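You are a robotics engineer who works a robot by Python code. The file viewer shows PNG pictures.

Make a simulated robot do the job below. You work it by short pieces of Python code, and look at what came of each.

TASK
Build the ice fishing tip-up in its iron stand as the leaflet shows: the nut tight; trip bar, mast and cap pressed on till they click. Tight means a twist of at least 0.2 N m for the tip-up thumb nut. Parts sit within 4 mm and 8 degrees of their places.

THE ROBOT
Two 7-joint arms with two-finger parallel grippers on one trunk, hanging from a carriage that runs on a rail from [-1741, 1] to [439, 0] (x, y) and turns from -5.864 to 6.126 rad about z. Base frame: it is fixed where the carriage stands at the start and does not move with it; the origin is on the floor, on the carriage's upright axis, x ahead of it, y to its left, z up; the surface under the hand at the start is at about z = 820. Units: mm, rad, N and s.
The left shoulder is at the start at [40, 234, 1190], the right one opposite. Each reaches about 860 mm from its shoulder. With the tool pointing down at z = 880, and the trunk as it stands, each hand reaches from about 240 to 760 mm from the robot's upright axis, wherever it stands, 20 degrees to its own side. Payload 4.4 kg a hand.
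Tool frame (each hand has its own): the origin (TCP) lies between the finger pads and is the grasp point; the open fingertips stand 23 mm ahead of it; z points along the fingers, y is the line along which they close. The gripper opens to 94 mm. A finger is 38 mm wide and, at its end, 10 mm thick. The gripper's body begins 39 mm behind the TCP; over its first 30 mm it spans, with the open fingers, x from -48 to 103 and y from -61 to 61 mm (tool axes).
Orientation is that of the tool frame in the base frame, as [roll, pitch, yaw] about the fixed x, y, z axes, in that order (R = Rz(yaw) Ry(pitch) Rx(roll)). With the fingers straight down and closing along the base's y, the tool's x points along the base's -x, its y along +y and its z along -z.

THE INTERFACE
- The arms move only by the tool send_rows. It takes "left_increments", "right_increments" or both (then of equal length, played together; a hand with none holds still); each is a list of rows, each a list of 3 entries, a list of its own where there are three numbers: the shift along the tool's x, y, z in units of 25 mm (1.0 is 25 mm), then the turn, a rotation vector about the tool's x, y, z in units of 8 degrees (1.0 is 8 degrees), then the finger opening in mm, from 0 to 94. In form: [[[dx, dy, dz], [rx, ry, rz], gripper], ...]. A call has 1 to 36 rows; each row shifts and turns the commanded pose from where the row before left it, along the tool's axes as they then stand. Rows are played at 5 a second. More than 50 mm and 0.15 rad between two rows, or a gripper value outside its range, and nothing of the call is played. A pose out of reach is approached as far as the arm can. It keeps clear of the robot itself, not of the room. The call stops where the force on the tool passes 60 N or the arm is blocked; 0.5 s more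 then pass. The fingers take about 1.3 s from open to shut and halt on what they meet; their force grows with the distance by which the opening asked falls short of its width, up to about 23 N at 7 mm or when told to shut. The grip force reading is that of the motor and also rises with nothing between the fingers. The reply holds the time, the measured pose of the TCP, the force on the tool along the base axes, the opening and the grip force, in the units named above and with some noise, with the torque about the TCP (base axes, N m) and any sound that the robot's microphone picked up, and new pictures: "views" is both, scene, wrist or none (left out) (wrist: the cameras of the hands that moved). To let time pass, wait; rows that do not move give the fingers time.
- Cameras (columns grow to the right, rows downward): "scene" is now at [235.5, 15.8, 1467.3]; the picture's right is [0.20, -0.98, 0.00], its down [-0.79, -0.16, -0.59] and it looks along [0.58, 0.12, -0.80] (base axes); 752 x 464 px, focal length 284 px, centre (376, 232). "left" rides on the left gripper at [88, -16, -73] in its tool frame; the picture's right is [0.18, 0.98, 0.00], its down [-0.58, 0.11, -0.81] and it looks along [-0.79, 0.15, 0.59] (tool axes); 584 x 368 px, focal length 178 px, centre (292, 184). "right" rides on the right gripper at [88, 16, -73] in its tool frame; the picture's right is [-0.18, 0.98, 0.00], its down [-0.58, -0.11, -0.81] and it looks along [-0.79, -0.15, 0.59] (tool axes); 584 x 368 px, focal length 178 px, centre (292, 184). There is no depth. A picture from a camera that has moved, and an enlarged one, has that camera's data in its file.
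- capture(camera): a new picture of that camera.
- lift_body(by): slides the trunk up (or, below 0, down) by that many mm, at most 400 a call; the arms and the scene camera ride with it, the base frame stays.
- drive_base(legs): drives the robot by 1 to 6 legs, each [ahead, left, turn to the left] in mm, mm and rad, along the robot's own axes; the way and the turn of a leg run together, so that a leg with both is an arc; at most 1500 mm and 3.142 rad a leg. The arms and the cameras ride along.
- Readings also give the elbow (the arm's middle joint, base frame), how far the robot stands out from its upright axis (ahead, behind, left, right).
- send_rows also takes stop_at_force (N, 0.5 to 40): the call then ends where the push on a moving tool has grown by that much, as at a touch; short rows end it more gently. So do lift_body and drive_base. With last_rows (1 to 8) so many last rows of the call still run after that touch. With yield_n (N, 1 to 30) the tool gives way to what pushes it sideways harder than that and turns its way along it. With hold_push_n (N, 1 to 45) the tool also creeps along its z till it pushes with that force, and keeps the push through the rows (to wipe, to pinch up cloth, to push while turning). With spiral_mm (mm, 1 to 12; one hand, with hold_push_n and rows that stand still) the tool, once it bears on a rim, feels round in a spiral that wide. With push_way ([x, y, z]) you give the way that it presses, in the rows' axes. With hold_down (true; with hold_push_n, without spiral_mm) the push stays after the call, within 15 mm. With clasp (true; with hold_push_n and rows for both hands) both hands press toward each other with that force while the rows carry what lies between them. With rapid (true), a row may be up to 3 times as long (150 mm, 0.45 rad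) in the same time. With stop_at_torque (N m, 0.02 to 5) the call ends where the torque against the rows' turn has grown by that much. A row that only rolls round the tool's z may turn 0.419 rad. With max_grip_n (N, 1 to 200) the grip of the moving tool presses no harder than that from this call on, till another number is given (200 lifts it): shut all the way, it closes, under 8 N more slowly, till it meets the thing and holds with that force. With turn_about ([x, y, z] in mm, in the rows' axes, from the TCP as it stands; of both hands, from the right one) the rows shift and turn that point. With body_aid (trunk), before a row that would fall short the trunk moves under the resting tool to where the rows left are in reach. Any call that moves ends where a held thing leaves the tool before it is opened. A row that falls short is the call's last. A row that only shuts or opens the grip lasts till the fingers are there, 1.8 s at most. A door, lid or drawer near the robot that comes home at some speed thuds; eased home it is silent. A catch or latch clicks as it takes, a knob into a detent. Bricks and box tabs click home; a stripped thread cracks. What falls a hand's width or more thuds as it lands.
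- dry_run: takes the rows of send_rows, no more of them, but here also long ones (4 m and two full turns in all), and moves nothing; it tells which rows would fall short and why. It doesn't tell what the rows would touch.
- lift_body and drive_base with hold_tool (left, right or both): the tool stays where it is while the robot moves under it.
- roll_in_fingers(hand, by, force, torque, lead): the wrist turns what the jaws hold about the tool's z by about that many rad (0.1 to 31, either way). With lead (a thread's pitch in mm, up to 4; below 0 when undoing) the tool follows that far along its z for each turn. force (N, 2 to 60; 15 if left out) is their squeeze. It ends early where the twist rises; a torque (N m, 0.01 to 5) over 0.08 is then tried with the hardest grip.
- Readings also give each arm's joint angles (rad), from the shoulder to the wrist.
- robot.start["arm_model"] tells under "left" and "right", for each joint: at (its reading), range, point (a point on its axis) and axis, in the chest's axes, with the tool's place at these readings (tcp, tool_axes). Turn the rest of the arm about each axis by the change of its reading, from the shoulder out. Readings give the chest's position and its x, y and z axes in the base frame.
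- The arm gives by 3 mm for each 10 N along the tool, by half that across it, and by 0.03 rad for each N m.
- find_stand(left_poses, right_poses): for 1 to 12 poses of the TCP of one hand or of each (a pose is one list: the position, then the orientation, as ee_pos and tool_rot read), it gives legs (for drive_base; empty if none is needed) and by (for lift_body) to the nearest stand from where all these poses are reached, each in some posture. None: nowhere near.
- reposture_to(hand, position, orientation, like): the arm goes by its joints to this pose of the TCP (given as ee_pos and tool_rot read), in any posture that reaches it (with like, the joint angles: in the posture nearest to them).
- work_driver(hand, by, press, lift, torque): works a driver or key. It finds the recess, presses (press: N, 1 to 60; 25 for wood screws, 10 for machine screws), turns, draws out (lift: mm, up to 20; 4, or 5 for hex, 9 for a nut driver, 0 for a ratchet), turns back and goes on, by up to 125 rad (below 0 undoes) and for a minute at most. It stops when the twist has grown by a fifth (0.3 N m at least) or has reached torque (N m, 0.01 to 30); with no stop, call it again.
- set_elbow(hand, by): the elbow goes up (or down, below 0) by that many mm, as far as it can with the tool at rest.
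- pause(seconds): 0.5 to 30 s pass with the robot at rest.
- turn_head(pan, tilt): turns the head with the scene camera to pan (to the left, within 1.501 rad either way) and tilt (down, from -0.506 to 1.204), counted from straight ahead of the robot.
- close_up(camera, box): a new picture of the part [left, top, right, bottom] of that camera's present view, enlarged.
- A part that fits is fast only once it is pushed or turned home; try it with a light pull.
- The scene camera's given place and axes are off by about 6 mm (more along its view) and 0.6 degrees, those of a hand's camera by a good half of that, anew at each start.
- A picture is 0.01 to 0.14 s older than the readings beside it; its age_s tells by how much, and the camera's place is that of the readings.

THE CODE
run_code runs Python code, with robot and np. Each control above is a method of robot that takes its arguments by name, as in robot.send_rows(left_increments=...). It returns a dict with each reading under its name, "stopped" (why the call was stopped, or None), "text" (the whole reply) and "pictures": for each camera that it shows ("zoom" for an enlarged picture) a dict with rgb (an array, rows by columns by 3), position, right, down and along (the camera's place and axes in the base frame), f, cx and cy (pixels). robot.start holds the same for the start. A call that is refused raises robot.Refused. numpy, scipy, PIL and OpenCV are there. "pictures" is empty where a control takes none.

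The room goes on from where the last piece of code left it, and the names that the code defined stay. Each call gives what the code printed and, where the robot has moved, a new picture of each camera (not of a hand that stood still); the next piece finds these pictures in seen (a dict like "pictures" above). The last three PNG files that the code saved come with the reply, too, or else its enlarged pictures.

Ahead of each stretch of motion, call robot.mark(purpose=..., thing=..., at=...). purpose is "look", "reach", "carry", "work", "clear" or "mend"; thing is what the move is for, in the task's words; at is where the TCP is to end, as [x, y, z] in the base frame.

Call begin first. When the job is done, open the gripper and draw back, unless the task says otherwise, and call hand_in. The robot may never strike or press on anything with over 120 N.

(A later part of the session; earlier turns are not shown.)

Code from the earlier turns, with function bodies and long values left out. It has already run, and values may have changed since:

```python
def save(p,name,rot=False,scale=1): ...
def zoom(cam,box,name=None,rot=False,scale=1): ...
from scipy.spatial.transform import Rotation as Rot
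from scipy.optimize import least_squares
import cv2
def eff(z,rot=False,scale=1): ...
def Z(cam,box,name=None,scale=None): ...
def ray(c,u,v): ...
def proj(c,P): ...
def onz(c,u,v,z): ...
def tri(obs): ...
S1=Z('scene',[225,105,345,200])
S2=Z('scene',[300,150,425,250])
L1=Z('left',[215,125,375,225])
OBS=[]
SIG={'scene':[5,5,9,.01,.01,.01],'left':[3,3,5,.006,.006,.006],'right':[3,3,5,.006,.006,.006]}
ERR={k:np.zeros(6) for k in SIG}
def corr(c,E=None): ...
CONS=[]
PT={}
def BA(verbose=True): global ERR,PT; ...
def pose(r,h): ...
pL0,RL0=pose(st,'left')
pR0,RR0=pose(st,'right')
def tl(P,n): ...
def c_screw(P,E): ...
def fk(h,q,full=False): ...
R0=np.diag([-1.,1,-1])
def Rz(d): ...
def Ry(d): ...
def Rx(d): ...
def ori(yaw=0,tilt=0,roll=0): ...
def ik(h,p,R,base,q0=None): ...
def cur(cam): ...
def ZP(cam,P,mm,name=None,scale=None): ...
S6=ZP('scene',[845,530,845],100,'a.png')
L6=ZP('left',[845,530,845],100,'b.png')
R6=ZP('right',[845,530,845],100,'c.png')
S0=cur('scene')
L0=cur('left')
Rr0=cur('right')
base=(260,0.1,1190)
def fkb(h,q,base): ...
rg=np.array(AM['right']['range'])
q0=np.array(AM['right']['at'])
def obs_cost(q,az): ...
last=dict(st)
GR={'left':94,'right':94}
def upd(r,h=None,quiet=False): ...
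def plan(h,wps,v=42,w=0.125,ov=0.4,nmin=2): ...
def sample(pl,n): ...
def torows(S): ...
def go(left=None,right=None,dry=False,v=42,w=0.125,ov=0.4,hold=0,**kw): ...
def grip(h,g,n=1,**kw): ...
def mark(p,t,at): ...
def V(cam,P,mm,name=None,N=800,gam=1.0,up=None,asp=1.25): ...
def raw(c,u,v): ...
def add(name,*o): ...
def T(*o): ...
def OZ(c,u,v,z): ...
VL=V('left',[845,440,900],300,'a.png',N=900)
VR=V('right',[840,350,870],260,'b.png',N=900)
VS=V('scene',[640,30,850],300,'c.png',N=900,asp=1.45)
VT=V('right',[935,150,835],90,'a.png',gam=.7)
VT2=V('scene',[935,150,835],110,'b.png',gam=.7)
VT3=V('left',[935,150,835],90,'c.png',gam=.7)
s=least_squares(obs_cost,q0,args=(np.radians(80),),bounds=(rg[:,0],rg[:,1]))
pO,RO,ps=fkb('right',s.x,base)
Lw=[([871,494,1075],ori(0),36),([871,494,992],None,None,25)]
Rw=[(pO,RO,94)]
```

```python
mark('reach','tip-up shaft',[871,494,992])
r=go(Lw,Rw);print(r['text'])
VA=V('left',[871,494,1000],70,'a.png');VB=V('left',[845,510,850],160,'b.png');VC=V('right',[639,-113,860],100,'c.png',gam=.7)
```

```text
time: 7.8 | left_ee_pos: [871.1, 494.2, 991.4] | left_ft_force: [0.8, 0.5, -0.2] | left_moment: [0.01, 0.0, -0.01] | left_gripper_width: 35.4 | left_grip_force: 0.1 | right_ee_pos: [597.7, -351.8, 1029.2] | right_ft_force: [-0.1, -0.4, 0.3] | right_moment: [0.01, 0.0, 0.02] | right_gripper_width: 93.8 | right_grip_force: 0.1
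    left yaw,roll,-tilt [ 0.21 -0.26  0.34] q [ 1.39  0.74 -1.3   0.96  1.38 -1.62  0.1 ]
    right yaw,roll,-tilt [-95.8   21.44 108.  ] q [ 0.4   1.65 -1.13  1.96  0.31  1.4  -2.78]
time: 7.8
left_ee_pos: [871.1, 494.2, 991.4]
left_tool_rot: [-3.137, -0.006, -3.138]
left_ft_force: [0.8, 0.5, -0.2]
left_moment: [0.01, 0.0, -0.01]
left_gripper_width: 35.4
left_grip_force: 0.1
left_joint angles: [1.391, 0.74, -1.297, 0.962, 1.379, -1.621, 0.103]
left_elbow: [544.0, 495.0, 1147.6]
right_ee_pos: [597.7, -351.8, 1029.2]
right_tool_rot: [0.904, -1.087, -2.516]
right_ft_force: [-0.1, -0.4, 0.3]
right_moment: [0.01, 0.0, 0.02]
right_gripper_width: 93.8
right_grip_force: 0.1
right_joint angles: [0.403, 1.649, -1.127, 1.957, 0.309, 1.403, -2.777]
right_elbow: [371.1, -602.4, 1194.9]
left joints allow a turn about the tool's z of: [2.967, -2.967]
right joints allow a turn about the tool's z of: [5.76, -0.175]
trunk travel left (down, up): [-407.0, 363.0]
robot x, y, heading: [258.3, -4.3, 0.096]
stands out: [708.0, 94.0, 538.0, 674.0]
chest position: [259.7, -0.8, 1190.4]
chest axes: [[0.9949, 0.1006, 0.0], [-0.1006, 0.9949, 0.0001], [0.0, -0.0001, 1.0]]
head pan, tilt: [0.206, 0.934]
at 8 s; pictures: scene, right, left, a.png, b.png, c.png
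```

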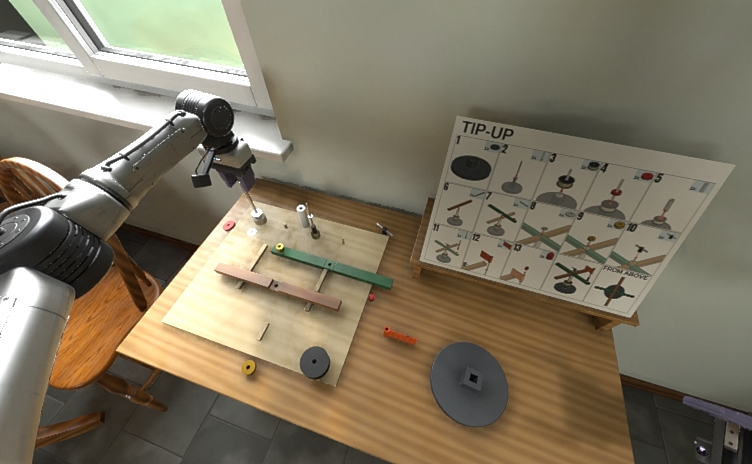

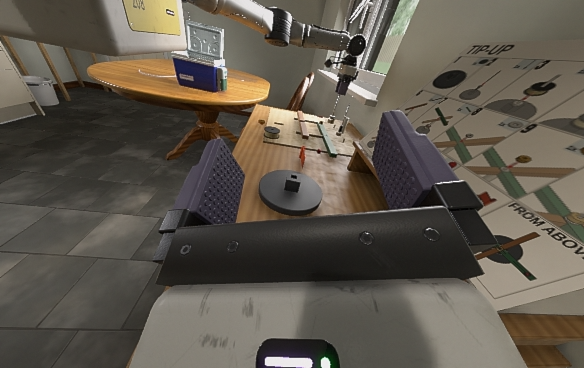

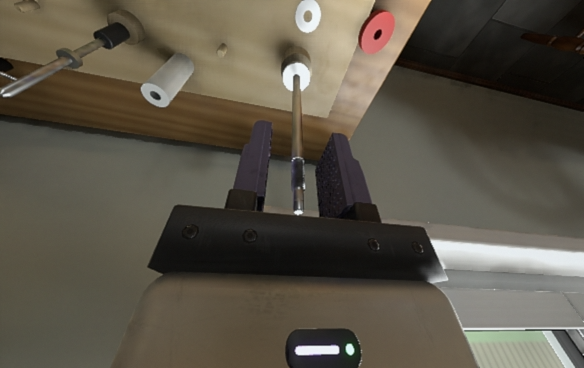

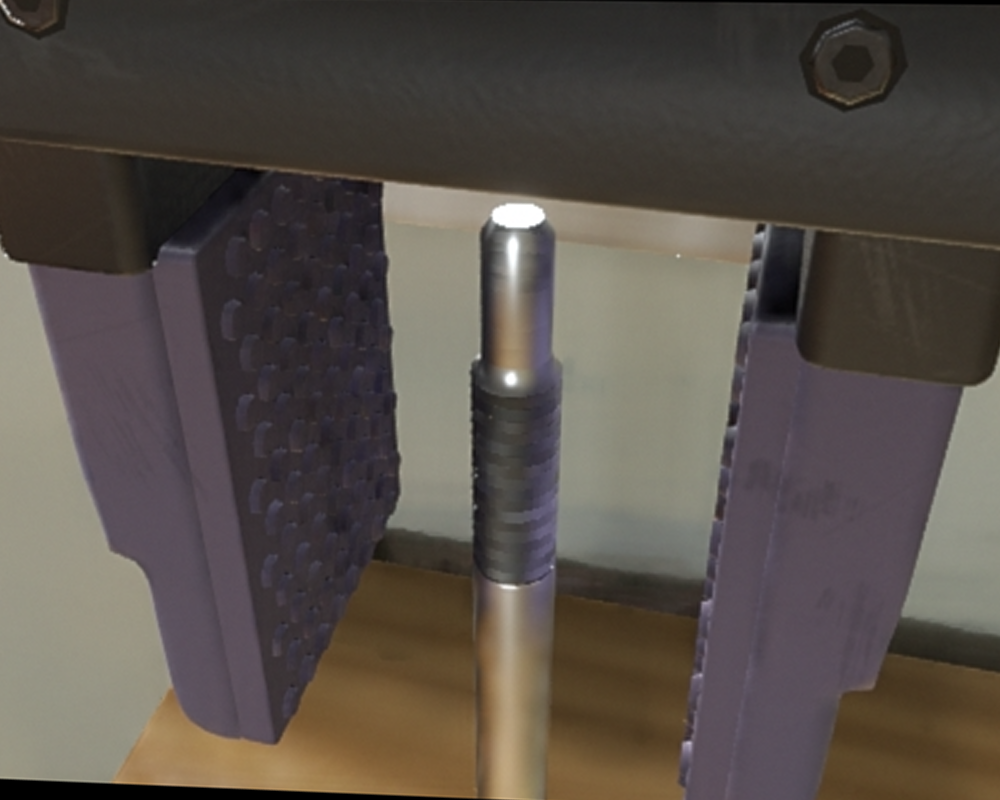

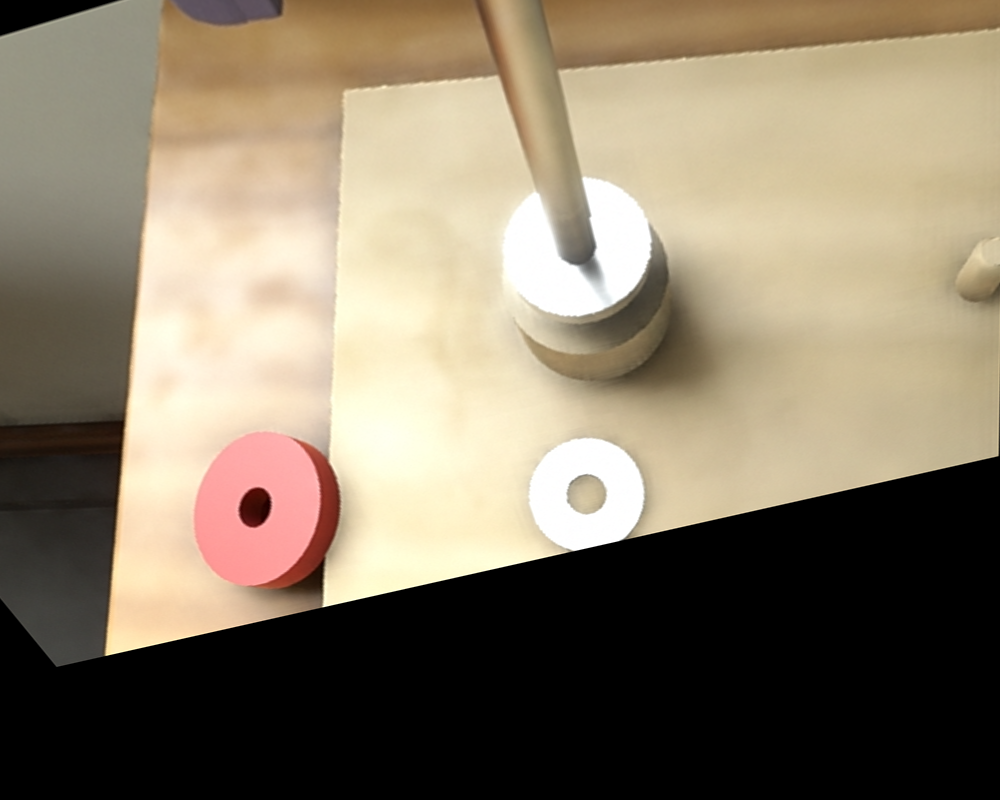

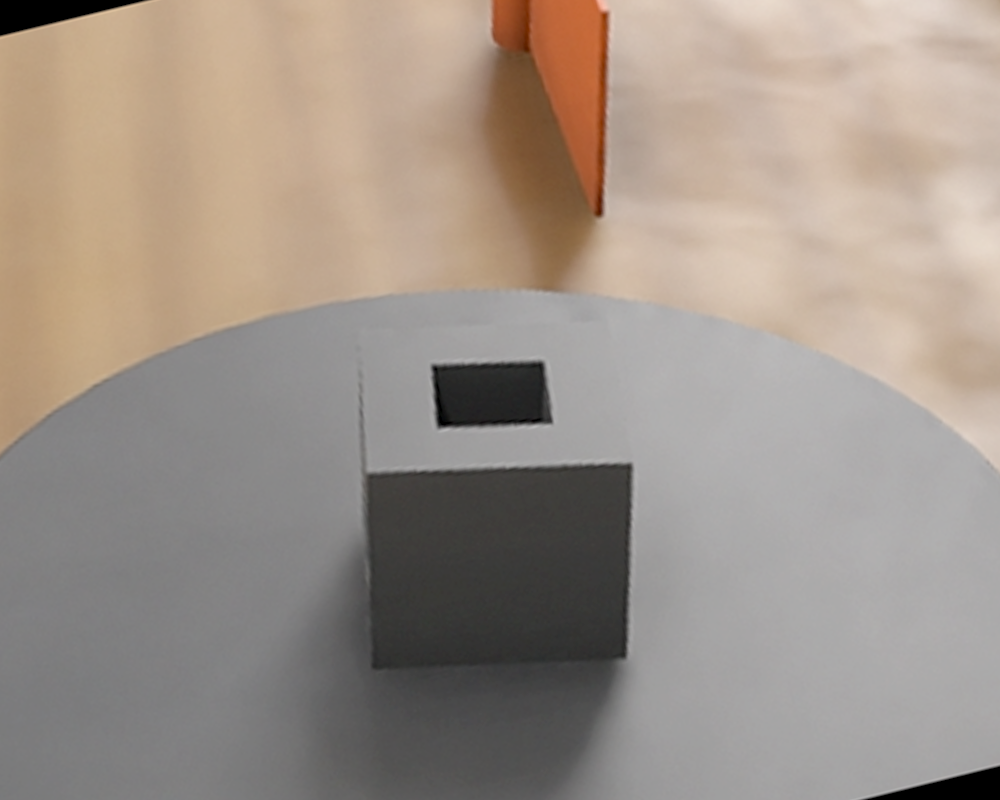

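```python
add('shaft_top',(VA,518,214));add('red',(VB,255,507));add('washer',(VB,586.5,494));add('collar',(VB,577,247));add('boardc',(VB,344,89))
add('h_nl',(VC,432,366));add('h_fl',(VC,544,361));add('h_fr',(VC,552,423));add('h_nr',(VC,437,428));add('bt_nr',(VC,367,472));add('bb_nr',(VC,372,668));add('flag_tt',(VC,605,11));add('flag_tb',(VC,599,215))
BA(['shaft_top','collar','red','washer','h_nl','h_fl','h_fr','h_nr','spool','board_nr','table_fl'])
VD=V('right',[871,494,1080],300,'a.png',gam=.6);VE=V('scene',[880,-150,1030],330,'b.png',gam=.7,N=900,asp=1.6);VF=V('left',[880,345,900],130,'c.png')
```

```text
cost 41.488154497847646 n 407 177
scene [1.98 4.57 7.92] [-0.49  0.21 -0.1 ] sd [0.62 0.84 0.93 0.07 0.06 0.05]
left [4.33 1.65 6.99] [ 0.39 -0.13 -0.32] sd [0.24 0.54 0.69 0.07 0.06 0.05]
right [5.35 0.32 9.34] [-0.12  0.42  0.27] sd [0.23 0.56 0.81 0.08 0.05 0.05]
board_nr [549.46 135.91 825.22] sd [0.72 0.62 0.95] [2.1, 1.2, 1.0]
collar [869.58 493.32 862.54] sd [0.78 0.7  0.84] [0.9, 0.9, 1.2, 2.4]
h_fl [ 645.1  -106.44  864.07] sd [0.6  0.53 0.57] [0.4, 0.3, 0.7, 1.0, 0.6]
h_fr [ 643.71 -120.14  863.93] sd [0.6  0.54 0.57] [0.6, 0.6, 0.9, 0.5, 1.3]
h_nl [ 631.25 -104.87  864.07] sd [0.6  0.53 0.57] [0.2, 0.9, 0.4, 0.5, 1.0]
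h_nr [ 629.7  -118.72  863.96] sd [0.6  0.54 0.56] [0.4, 1.0, 0.1, 0.6, 1.4]
red [827.48 568.62 831.21] sd [0.79 0.92 1.14] [0.9, 0.8, 0.6, 1.0, 1.1]
shaft_top [ 870.01  492.64 1016.88] sd [1.11 0.63 0.82] [1.4, 2.5, 1.1, 2.4]
spool [575.17 189.01 851.32] sd [0.65 0.47 0.88] [0.9, 0.3, 0.5, 0.8]
table_fl [1027.78  608.62  816.74] sd [1.68 1.65 1.15] [0.6, 0.5, 0.8, 1.0, 2.3]
washer [828.04 495.9  829.52] sd [0.74 0.71 1.04] [1.3, 0.6, 0.9, 1.3, 1.9]
at 8 s; pictures: a.png, b.png, c.png
```

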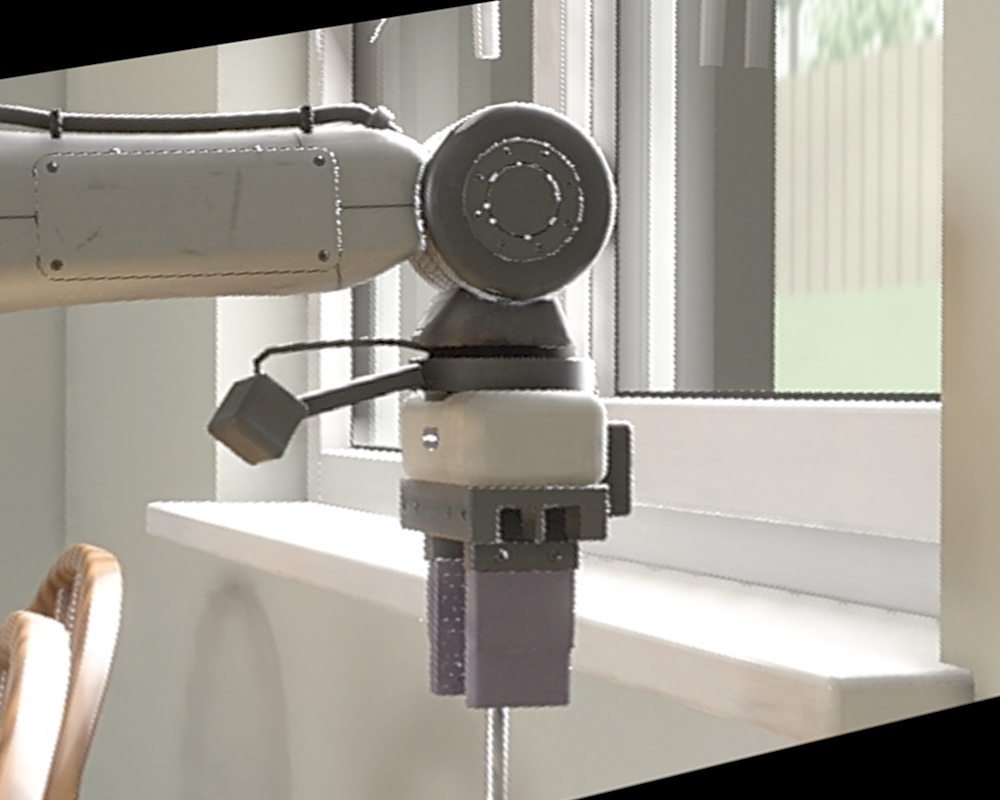

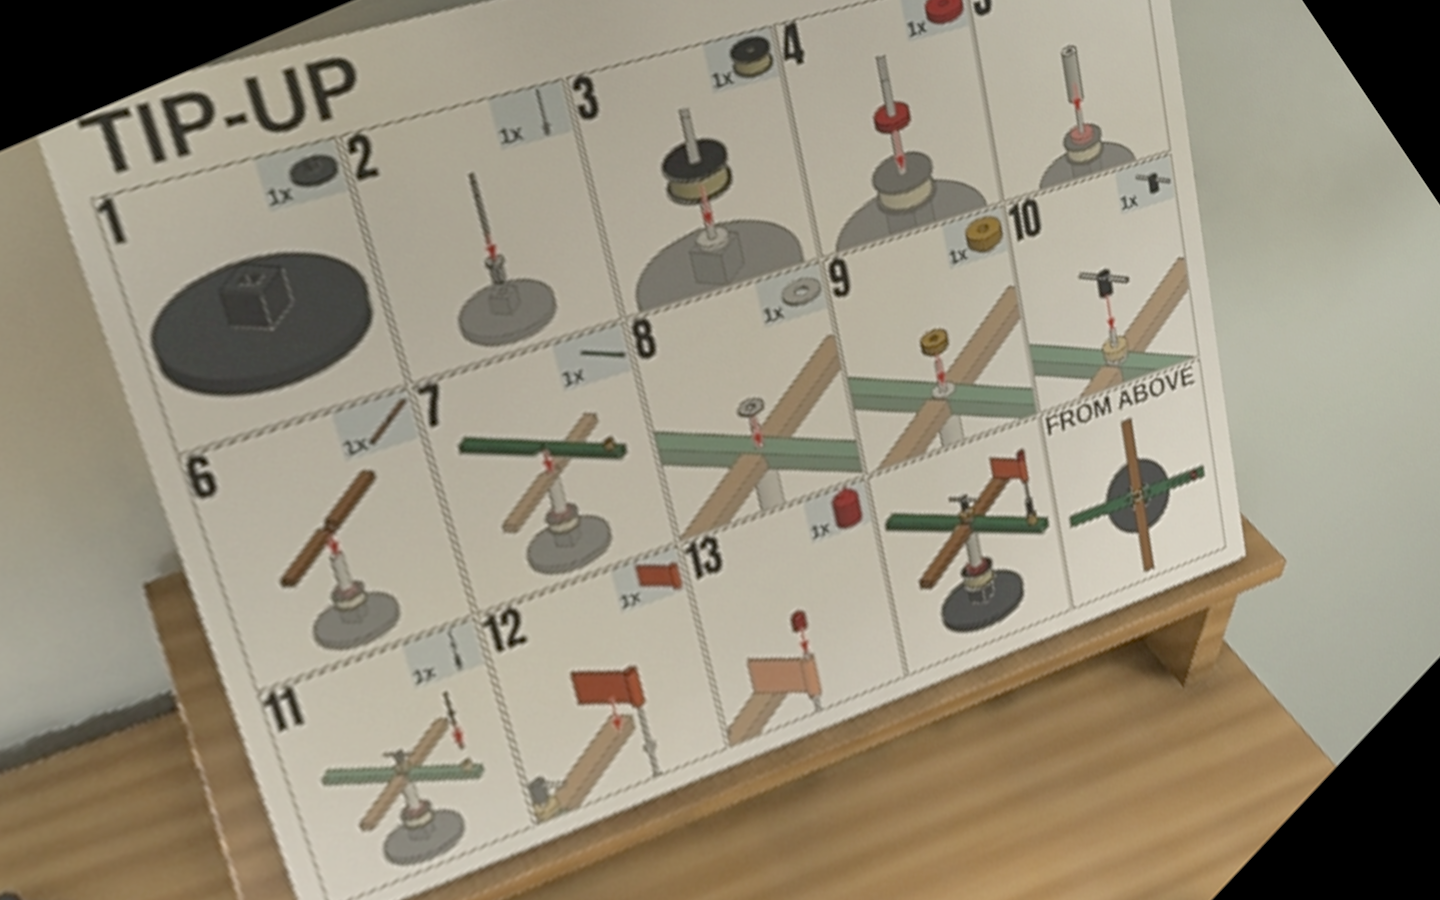

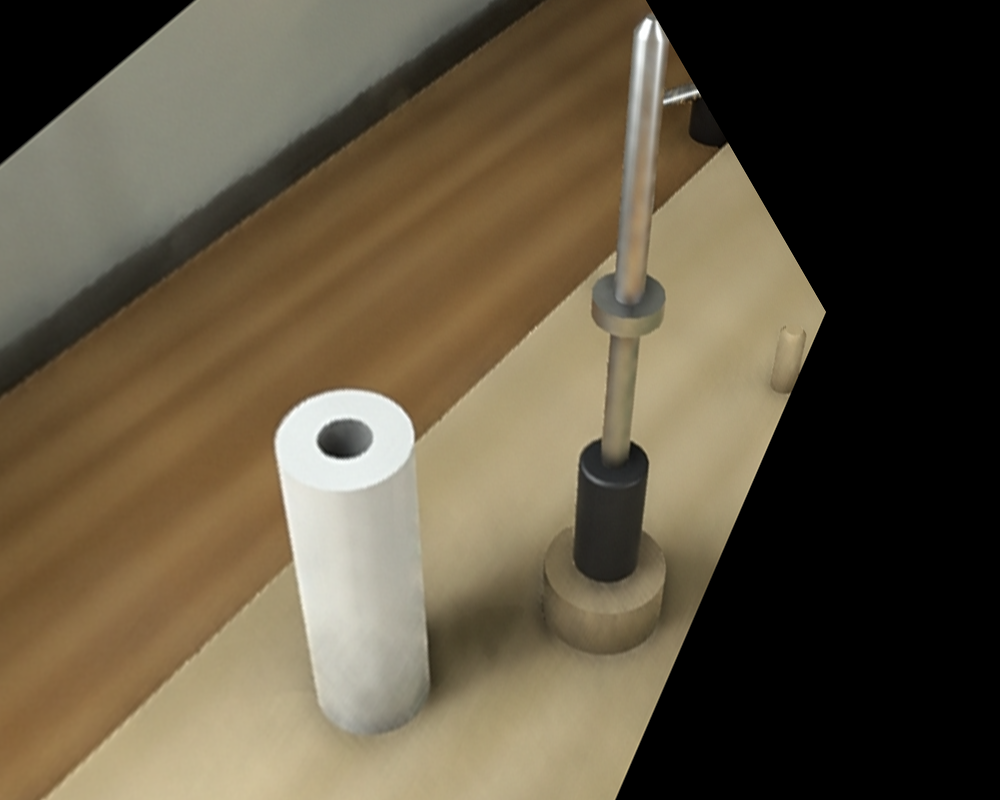

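```python
add('tube',(VF,345,438));add('mast_c',(VF,629.5,296));add('mast_b',(VF,614.5,462));add('mast_t',(VF,650,20))
def grasp(h,p,R=None,g=0,**kw):
    p0,Ra=pose(last,h);rows=torows([(p0,Ra,g),(np.array(p,float),Ra if R is None else R,g)])+[[[0,0,0],[0,0,0],g]]*2
    r=robot.send_rows(**{h+'_increments':rows},**kw);GR[h]=g;return upd(r,h)
mark('reach','tip-up shaft',[870,492.8,991.5])
r=grasp('left',[870,492.8,991.5],ori(0))
VA=V('left',[870,493,990],90,'a.png')
```

```text
time: 8.8 | left_ee_pos: [868.5, 493.6, 992.5] | left_ft_force: [0.3, 1.1, 0.1] | left_mean force: [0.12, 0.46, 0.04] | left_moment: [0.1, -0.03, 0.02] | left_gripper_width: 7.5 | left_grip_force: 23.1
    left yaw,roll,-tilt [-0.2   0.26 -0.4 ] q [ 1.39  0.75 -1.29  0.99  1.37 -1.61  0.11]
at 9 s; pictures: scene, left, a.png
```

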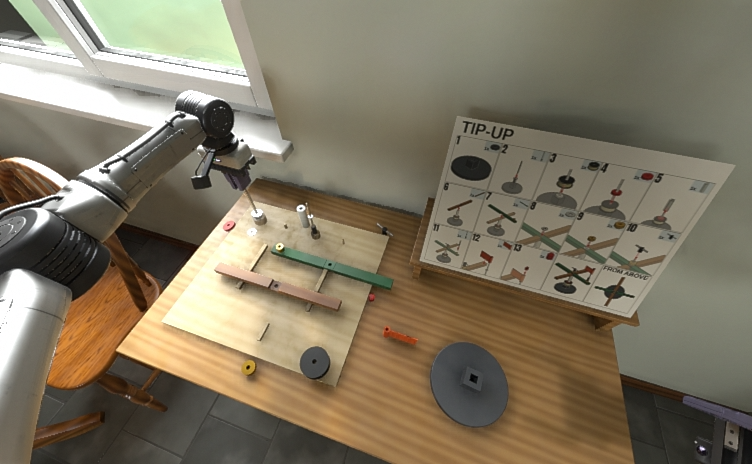

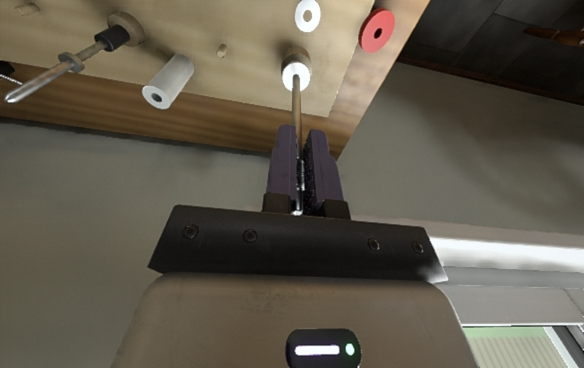

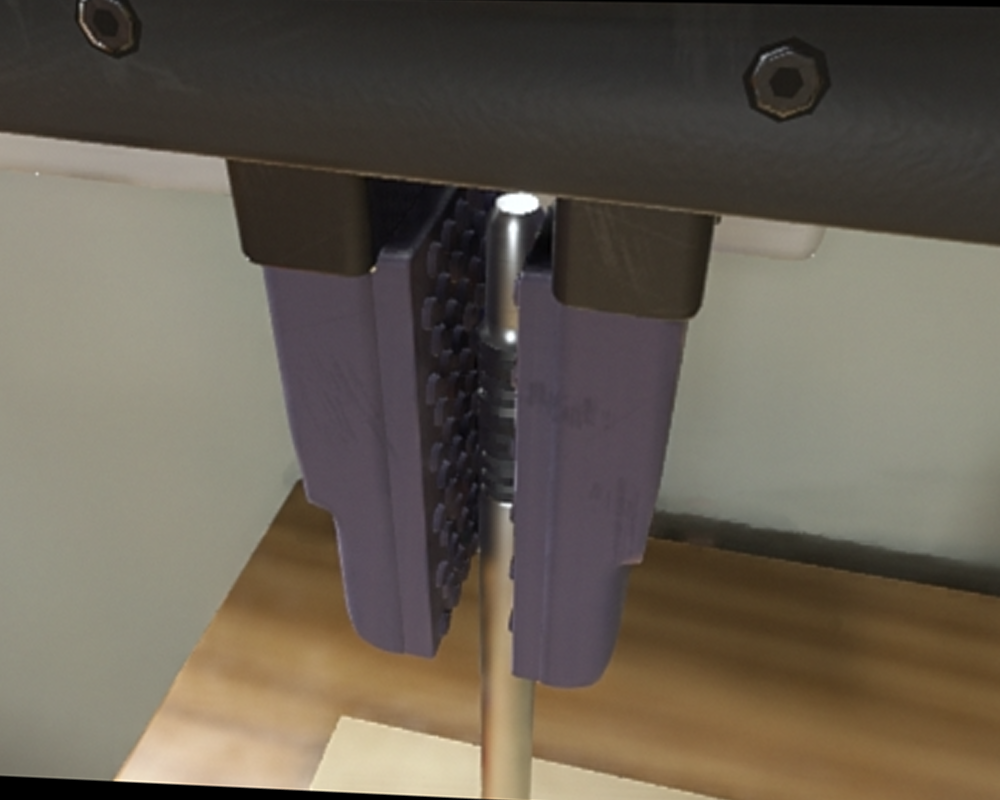

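```python
c=robot.capture(camera='left');print(c.keys());print(c['text'])
for k in (VB['src'],VF['src'],VA['src'],cur('left'),cur('left')):
    print(k['position'],k['along']*100,k['right']*100)
for k in (VC['src'],VD['src'],cur('right')):
    print(k['position'],k['along']*100,k['right']*100)
MOUNT={}
for h,c0,p,R in (('left',L0,pL0,RL0),('right',Rr0,pR0,RR0)):
    MOUNT[h]=(R.T@(c0['position']-p),R.T@np.stack([c0['right'],c0['down'],c0['along']],1));print(MOUNT[h])
def campose(c):
    t,M=MOUNT[c['cam']];R=Rot.from_matrix(np.stack([c['right'],c['down'],c['along']],1)@M.T).as_matrix();return c['position']-R@t,R
for k in (VB['src'],VF['src'],VA['src'],cur('left')):
    p,R=campose(k);print(p,Rot.from_matrix(R@R0.T).as_euler('ZXY',degrees=True))
```

```text
dict_keys(['stopped', 'text', 'taken', 'pictures'])
taken
[ 782.8  476.4 1065.5] [ 79.01  15.06 -59.42] [ 18.88 -98.2    0.22]
[ 782.8  476.4 1065.5] [ 79.01  15.06 -59.42] [ 18.88 -98.2    0.22]
[ 780.4  475.9 1062.3] [ 79.67  14.7  -58.63] [ 18.02 -98.37  -0.17]
[ 780.4  475.9 1062.3] [ 79.67  14.7  -58.63] [ 18.02 -98.37  -0.17]
[ 780.4  475.9 1062.3] [ 79.67  14.7  -58.63] [ 18.02 -98.37  -0.17]
[ 581.4 -447.6 1089.8] [ 15.1   79.62 -58.59] [-97.95   4.1  -19.69]
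[ 581.4 -447.6 1089.8] [ 15.1   79.62 -58.59] [-97.95   4.1  -19.69]
[ 581.8 -447.3 1090. ] [ 15.08  79.65 -58.55] [-97.94   4.02 -19.77]
(array([ 88.91, -15.36, -72.18]), array([[-0.18,  0.58, -0.79],
       [-0.98, -0.11,  0.15],
       [ 0.  ,  0.81,  0.59]]))
(array([ 88.81,  16.26, -71.17]), array([[ 0.18,  0.58, -0.79],
       [-0.98,  0.11, -0.15],
       [-0.  ,  0.81,  0.59]]))
[871.4  491.95 992.99] [ 0.31 -0.24  0.18]
[871.4  491.95 992.99] [ 0.31 -0.24  0.18]
[869.77 491.07 990.66] [-0.19  0.08 -0.33]
[869.77 491.07 990.66] [-0.19  0.08 -0.33]
at 9 s; pictures: none, as the robot has not moved
```

```python
MOUNT['left']=(np.array([88.,-16,-73]),Rot.from_matrix(MOUNT['left'][1]).as_matrix());MOUNT['right']=(np.array([88.,16,-73]),Rot.from_matrix(MOUNT['right'][1]).as_matrix())
E3=lambda e:Rot.from_euler('xyz',e).as_matrix()
VIEWS=[]  # dict(cam,p,R,e): p,R = tool pose (hands) or camera pose (scene)
def newview(cam,p,R): VIEWS.append(dict(cam=cam,p=np.array(p,float),R=R,e=np.zeros(6)));return len(VIEWS)-1
newview('left',pL0,RL0);newview('left',[704.2,368.0,1114.5],E3([3.141,0,-3.041]));newview('left',[871.1,494.2,991.4],E3([-3.137,-0.006,-3.138]))
newview('right',pR0,RR0);newview('right',[776.8,8.4,1132.2],E3([3.142,0.001,-3.041]));newview('right',[597.7,-351.8,1029.2],E3([0.904,-1.087,-2.516]))
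def camM(c): return Rot.from_matrix(np.stack([c['right'],c['down'],c['along']],1)).as_matrix()
newview('scene',S0['position'],camM(S0));newview('scene',VS['src']['position'],camM(VS['src']))
def nominal(w,e=None):
    e=w['e'] if e is None else e;p=w['p']+e[:3];R=cv2.Rodrigues(np.array(e[3:]))[0]@w['R']
    if w['cam']=='scene': return p,R
    t,M=MOUNT[w['cam']];return p+R@t,R@M
def tag(c):
    if 'view' not in c: c['view']=min((i for i,w in enumerate(VIEWS) if w['cam']==c['cam']),key=lambda i:np.linalg.norm(nominal(VIEWS[i])[0]-c['position']))
    return c['view']
for o in OBS: tag(o[1])
for c in (VD,VF,VB,VC): tag(c['src'])
CURV={'left':None,'right':5,'scene':7}
_upd=upd
def upd(r,h=None,quiet=False):
    _upd(r,h,quiet)
    for k in ([h] if h else ['left','right']): CURV[k]=None
    return r
_Z=Z
def settag(c):
    cam=c['cam'];i=CURV[cam]
    if cam=='scene':
        if np.linalg.norm(VIEWS[i]['p']-c['position'])>3 or np.abs(VIEWS[i]['R']-camM(c)).max()>.01: i=newview(cam,c['position'],camM(c));print('scene camera moved',c['position'])
    elif i is None or np.linalg.norm(VIEWS[i]['p']-pose(last,cam)[0])>1.5: i=newview(cam,*pose(last,cam))
    CURV[cam]=c['view']=i;return c
def Z(*a,**k): return settag(_Z(*a,**k))
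_cur=cur
def cur(cam): return settag(_cur(cam))
def corr(c,E=None,W=None):
    e=(E or ERR)[c['cam']];i=tag(c);p,M=nominal(VIEWS[i],W.get(i) if W else None)
    M2=M@cv2.Rodrigues(np.array(e[3:]))[0];d=dict(c);d.update(position=p+M@e[:3],right=M2[:,0],down=M2[:,1],along=M2[:,2]);return d
def tl(P,n,W=None):
    w=VIEWS[0 if n[0]=='L' else 3];e=CW.get(0 if n[0]=='L' else 3,w['e'])
    return (cv2.Rodrigues(np.array(e[3:]))[0]@w['R']).T@(P[n]-w['p']-e[:3])
CW={}
VSIG={'scene':np.array([1,1,1,.002,.002,.002]),'left':np.array([.3,.3,.3,.001,.001,.001]),'right':np.array([.3,.3,.3,.001,.001,.001])}
def BA(verbose=True):
    global ERR,CW
    names=sorted({o[0] for o in OBS}); cams=list(SIG);vs=sorted({tag(o[1]) for o in OBS});n0=18+6*len(vs)
    P0=[PT[n] if n in PT else tri([(corr(c),u,v) for m,c,u,v in OBS if m==n])[0] for n in names]
    pi=np.array([names.index(o[0]) for o in OBS]);vi=np.array([vs.index(o[1]['view']) for o in OBS])
    uv=np.array([[(u-c['cx'])/c['f'],(v-c['cy'])/c['f']] for n,c,u,v in OBS]);ff=np.array([c['f']*(1168/c['rgb'].shape[1]) for n,c,u,v in OBS])
    def un(x): return {k:x[6*i:6*i+6]*np.array(SIG[k]) for i,k in enumerate(cams)},{j:x[18+6*i:24+6*i]*VSIG[VIEWS[j]['cam']] for i,j in enumerate(vs)},x[n0:].reshape(-1,3)
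    def res(x):
        global CW
        E,W,X=un(x);CW=W;ps=[];Ms=[]
        for j in vs:
            p,M=nominal(VIEWS[j],W[j]);e=E[VIEWS[j]['cam']];ps.append(p+M@e[:3]);Ms.append(M@cv2.Rodrigues(e[3:])[0])
        q=np.einsum('ni,nij->nj',X[pi]-np.array(ps)[vi],np.array(Ms)[vi]);s=np.hypot(2/ff,0.25/np.linalg.norm(q,axis=1))
        P=dict(zip(names,X));r=[x[:n0],((q[:,:2]/q[:,2:]-uv)/s[:,None]).ravel()]+[np.array(f(P,E)) for f in CONS]
        return np.concatenate(r)
    x0=np.r_[np.concatenate([ERR[k]/np.array(SIG[k]) for k in cams]+[VIEWS[j]['e']/VSIG[VIEWS[j]['cam']] for j in vs]),np.ravel(P0)]
    s=least_squares(res,x0,loss='soft_l1',f_scale=2,max_nfev=15)
    ERR,W,X=un(s.x);CW={};PT.update(zip(names,X))
    for j in vs: VIEWS[j]['e']=W[j]
    sd=np.sqrt(np.diag(np.linalg.pinv(s.jac.T@s.jac)));print('cost',s.cost,len(s.fun),len(s.x),'worst view shift',np.abs(s.x[18:n0]).max().round(1))
    for i,k in enumerate(cams): print(k,ERR[k][:3],np.degrees(ERR[k][3:]),'sd',(sd[6*i:6*i+6]*SIG[k])*[1,1,1,57,57,57])
    for i,n in enumerate(names):
        if verbose is True or n in verbose: print(n,PT[n],'sd',sd[n0+3*i:n0+3+3*i],[round(float(np.linalg.norm(proj(corr(c),PT[n])-[u,v])),1) for m,c,u,v in OBS if m==n])
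BA(['shaft_top','collar','red','washer','h_nl','h_fl','h_fr','h_nr','spool','board_nr','table_fl','tube','mast_t','mast_c'])
```

```text
cost 27.44864591114634 463 225 worst view shift 1.2
scene [2.39 3.07 6.83] [-0.54  0.17 -0.16] sd [1.1  1.2  1.26 0.11 0.11 0.11]
left [3.8  1.4  5.85] [ 0.32 -0.1  -0.48] sd [0.25 0.5  0.8  0.08 0.08 0.07]
right [5.28 0.87 9.01] [-0.08  0.32  0.21] sd [0.23 0.53 0.87 0.09 0.06 0.07]
board_nr [549.42 135.48 827.39] sd [0.75 0.63 0.92] [1.0, 0.8, 0.5]
collar [869.12 493.9  863.74] sd [0.78 0.58 0.81] [1.4, 1.2, 0.7, 0.5]
h_fl [ 645.12 -106.19  866.68] sd [0.66 0.54 0.59] [0.5, 0.3, 0.9, 0.5, 0.3]
h_fr [ 643.66 -119.86  866.57] sd [0.66 0.55 0.58] [0.4, 0.7, 0.6, 0.6, 0.5]
h_nl [ 631.23 -104.66  866.66] sd [0.66 0.54 0.58] [0.4, 0.9, 0.8, 0.4, 0.2]
h_nr [ 629.66 -118.46  866.61] sd [0.66 0.55 0.58] [0.1, 1.2, 0.4, 0.7, 0.6]
mast_c [869.31 324.54 912.49] sd [0.69 0.49 0.71] [0.6, 2.3, 0.9, 0.2, 0.2]
mast_t [869.86 324.93 962.34] sd [0.67 0.5  0.67] [1.9, 0.6, 0.6, 0.5]
red [826.53 568.79 832.64] sd [0.79 0.78 1.09] [0.8, 0.0, 1.1, 0.5, 0.3]
shaft_top [ 870.1   494.31 1017.3 ] sd [1.05 0.55 0.8 ] [0.4, 0.5, 0.7, 0.3]
spool [575.11 188.72 852.97] sd [0.71 0.49 0.93] [0.7, 0.6, 0.2, 0.4]
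table_fl [1025.46  608.03  818.75] sd [1.45 1.48 1.09] [0.6, 0.8, 0.6, 0.3, 0.6]
tube [895.19 366.84 899.44] sd [0.78 0.52 0.78] [0.3, 0.5, 0.7, 0.1, 0.4]
washer [827.35 496.4  830.68] sd [0.75 0.58 0.99] [1.2, 0.7, 0.7, 0.3, 0.2]
at 9 s; pictures: none, as the robot has not moved
```

```python
HOLE=np.mean([PT[k] for k in('h_fl','h_fr','h_nl','h_nr')],0)
p,R=pose(last,'left');off=R.T@(np.array([869.0,493.8,827.4])-p);print(off)
Rt=ori(-8,0.2);tgt=HOLE+[0,0,9]-Rt@off
mark('carry','tip-up shaft',tgt)
r=go([(p+[0,0,80],None,0,30),(tgt+[0,0,30],Rt),(tgt,None,None,20)],ov=.3)
VA=V('right',HOLE+[0,0,22],70,'a.png',gam=.7);VB=V('left',HOLE+[0,0,15],70,'b.png',gam=.7);VC=V('right',HOLE+[0,0,80],220,'c.png',gam=.7)
```

```text
[  0.66  -0.56 165.1 ]
time: 15.0 | left_ee_pos: [638.1, -113.6, 1039.8] | left_ft_force: [0.2, -0.1, -1.4] | left_moment: [-0.01, 0.06, -0.05] | left_gripper_width: 7.4 | left_grip_force: 23.0
    left yaw,roll,-tilt [-8.23  0.03 -0.11] q [ 1.53 -0.08 -1.49  1.73  1.54 -1.66  1.56]
at 15 s; pictures: scene, left, a.png, b.png, c.png
```

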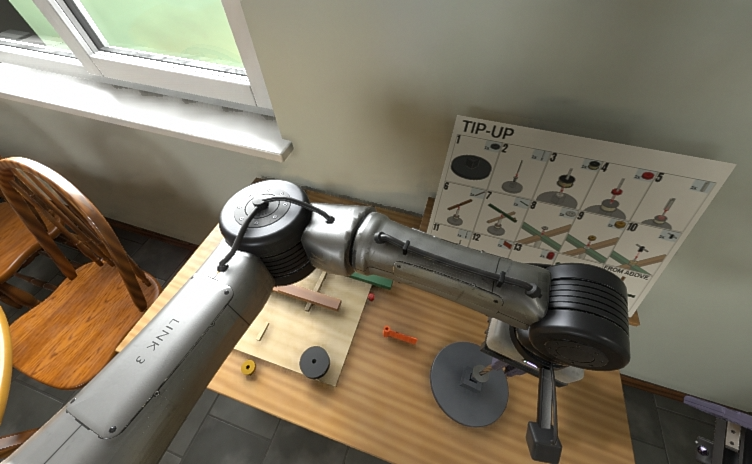

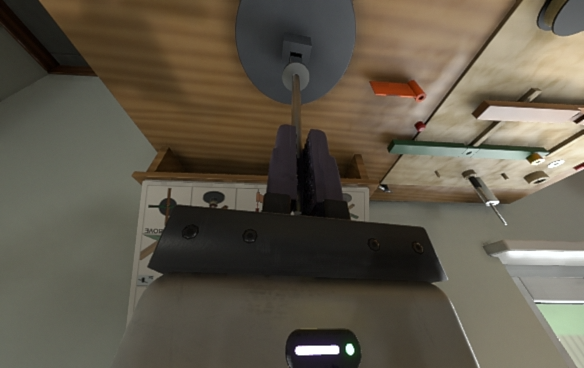

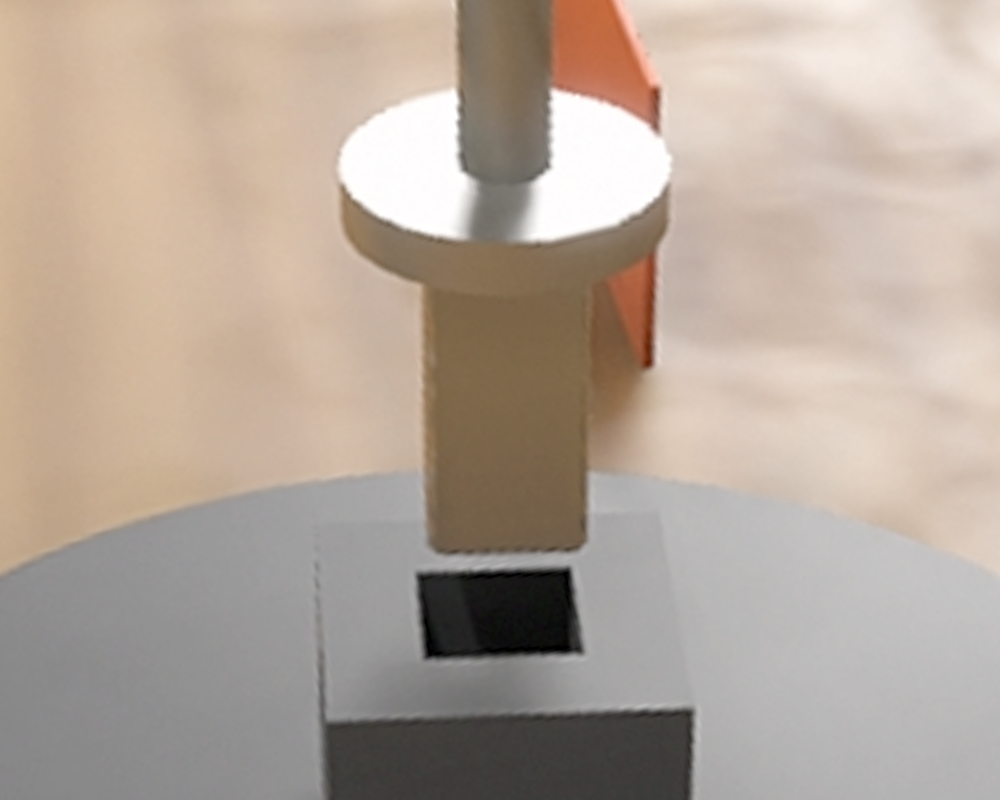

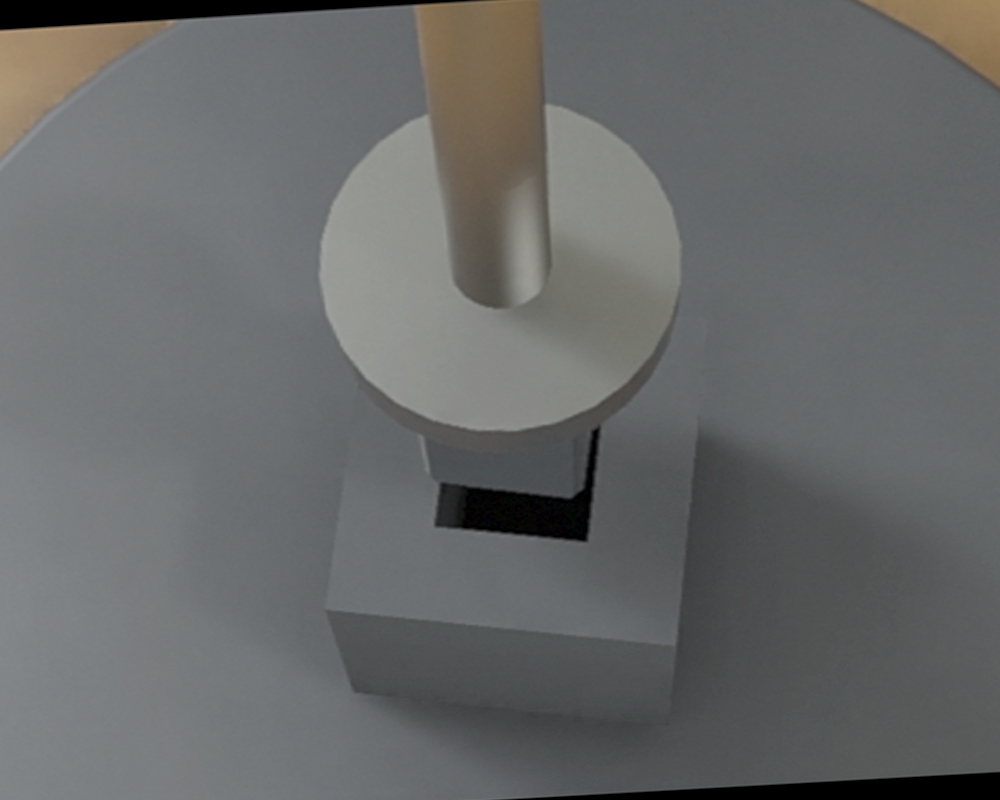

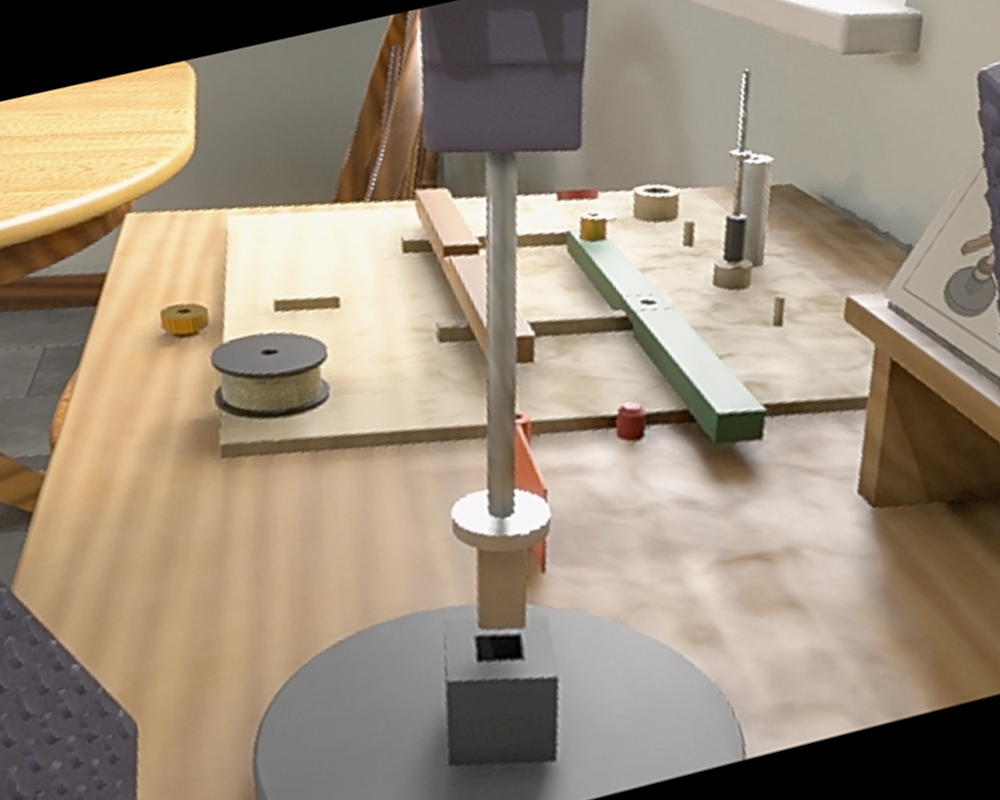

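```python
add('h_nl',(VB,436,526));add('h_nr',(VB,587,541));add('bt_nl',(VB,326,609));add('bt_nr',(VB,677,645));add('bb_nl',(VB,353,692))
add('spool',(VC,269.5,352.5));add('ghole',(VC,647,302));add('cap',(VC,631,405));add('nut',(VC,184,311))
p,R=pose(last,'left');Rt=Rz(1.1)@R
mark('carry','tip-up shaft',p+[-.35,-.5,-40])
r=go([(p+[-.35,-.5,-5],Rt,0,5),(p+[-.35,-.5,-42],None,0,6)],ov=.2,stop_at_force=5)
VA=V('right',HOLE+[0,0,22],70,'a.png',gam=.7);VB=V('left',HOLE+[0,0,15],70,'b.png',gam=.7)
```

```text
time: 17.6 | left_ee_pos: [638.8, -112.5, 999.5] | left_ft_force: [-0.8, 0.0, 3.5] | left_moment: [0.02, 0.07, -0.01] | left_gripper_width: 7.4 | left_grip_force: 23.1
    left yaw,roll,-tilt [-7.02  0.03 -0.11] q [ 1.47 -0.08 -1.55  1.73  1.48 -1.61  1.58]
at 18 s; pictures: scene, left, a.png, b.png
```

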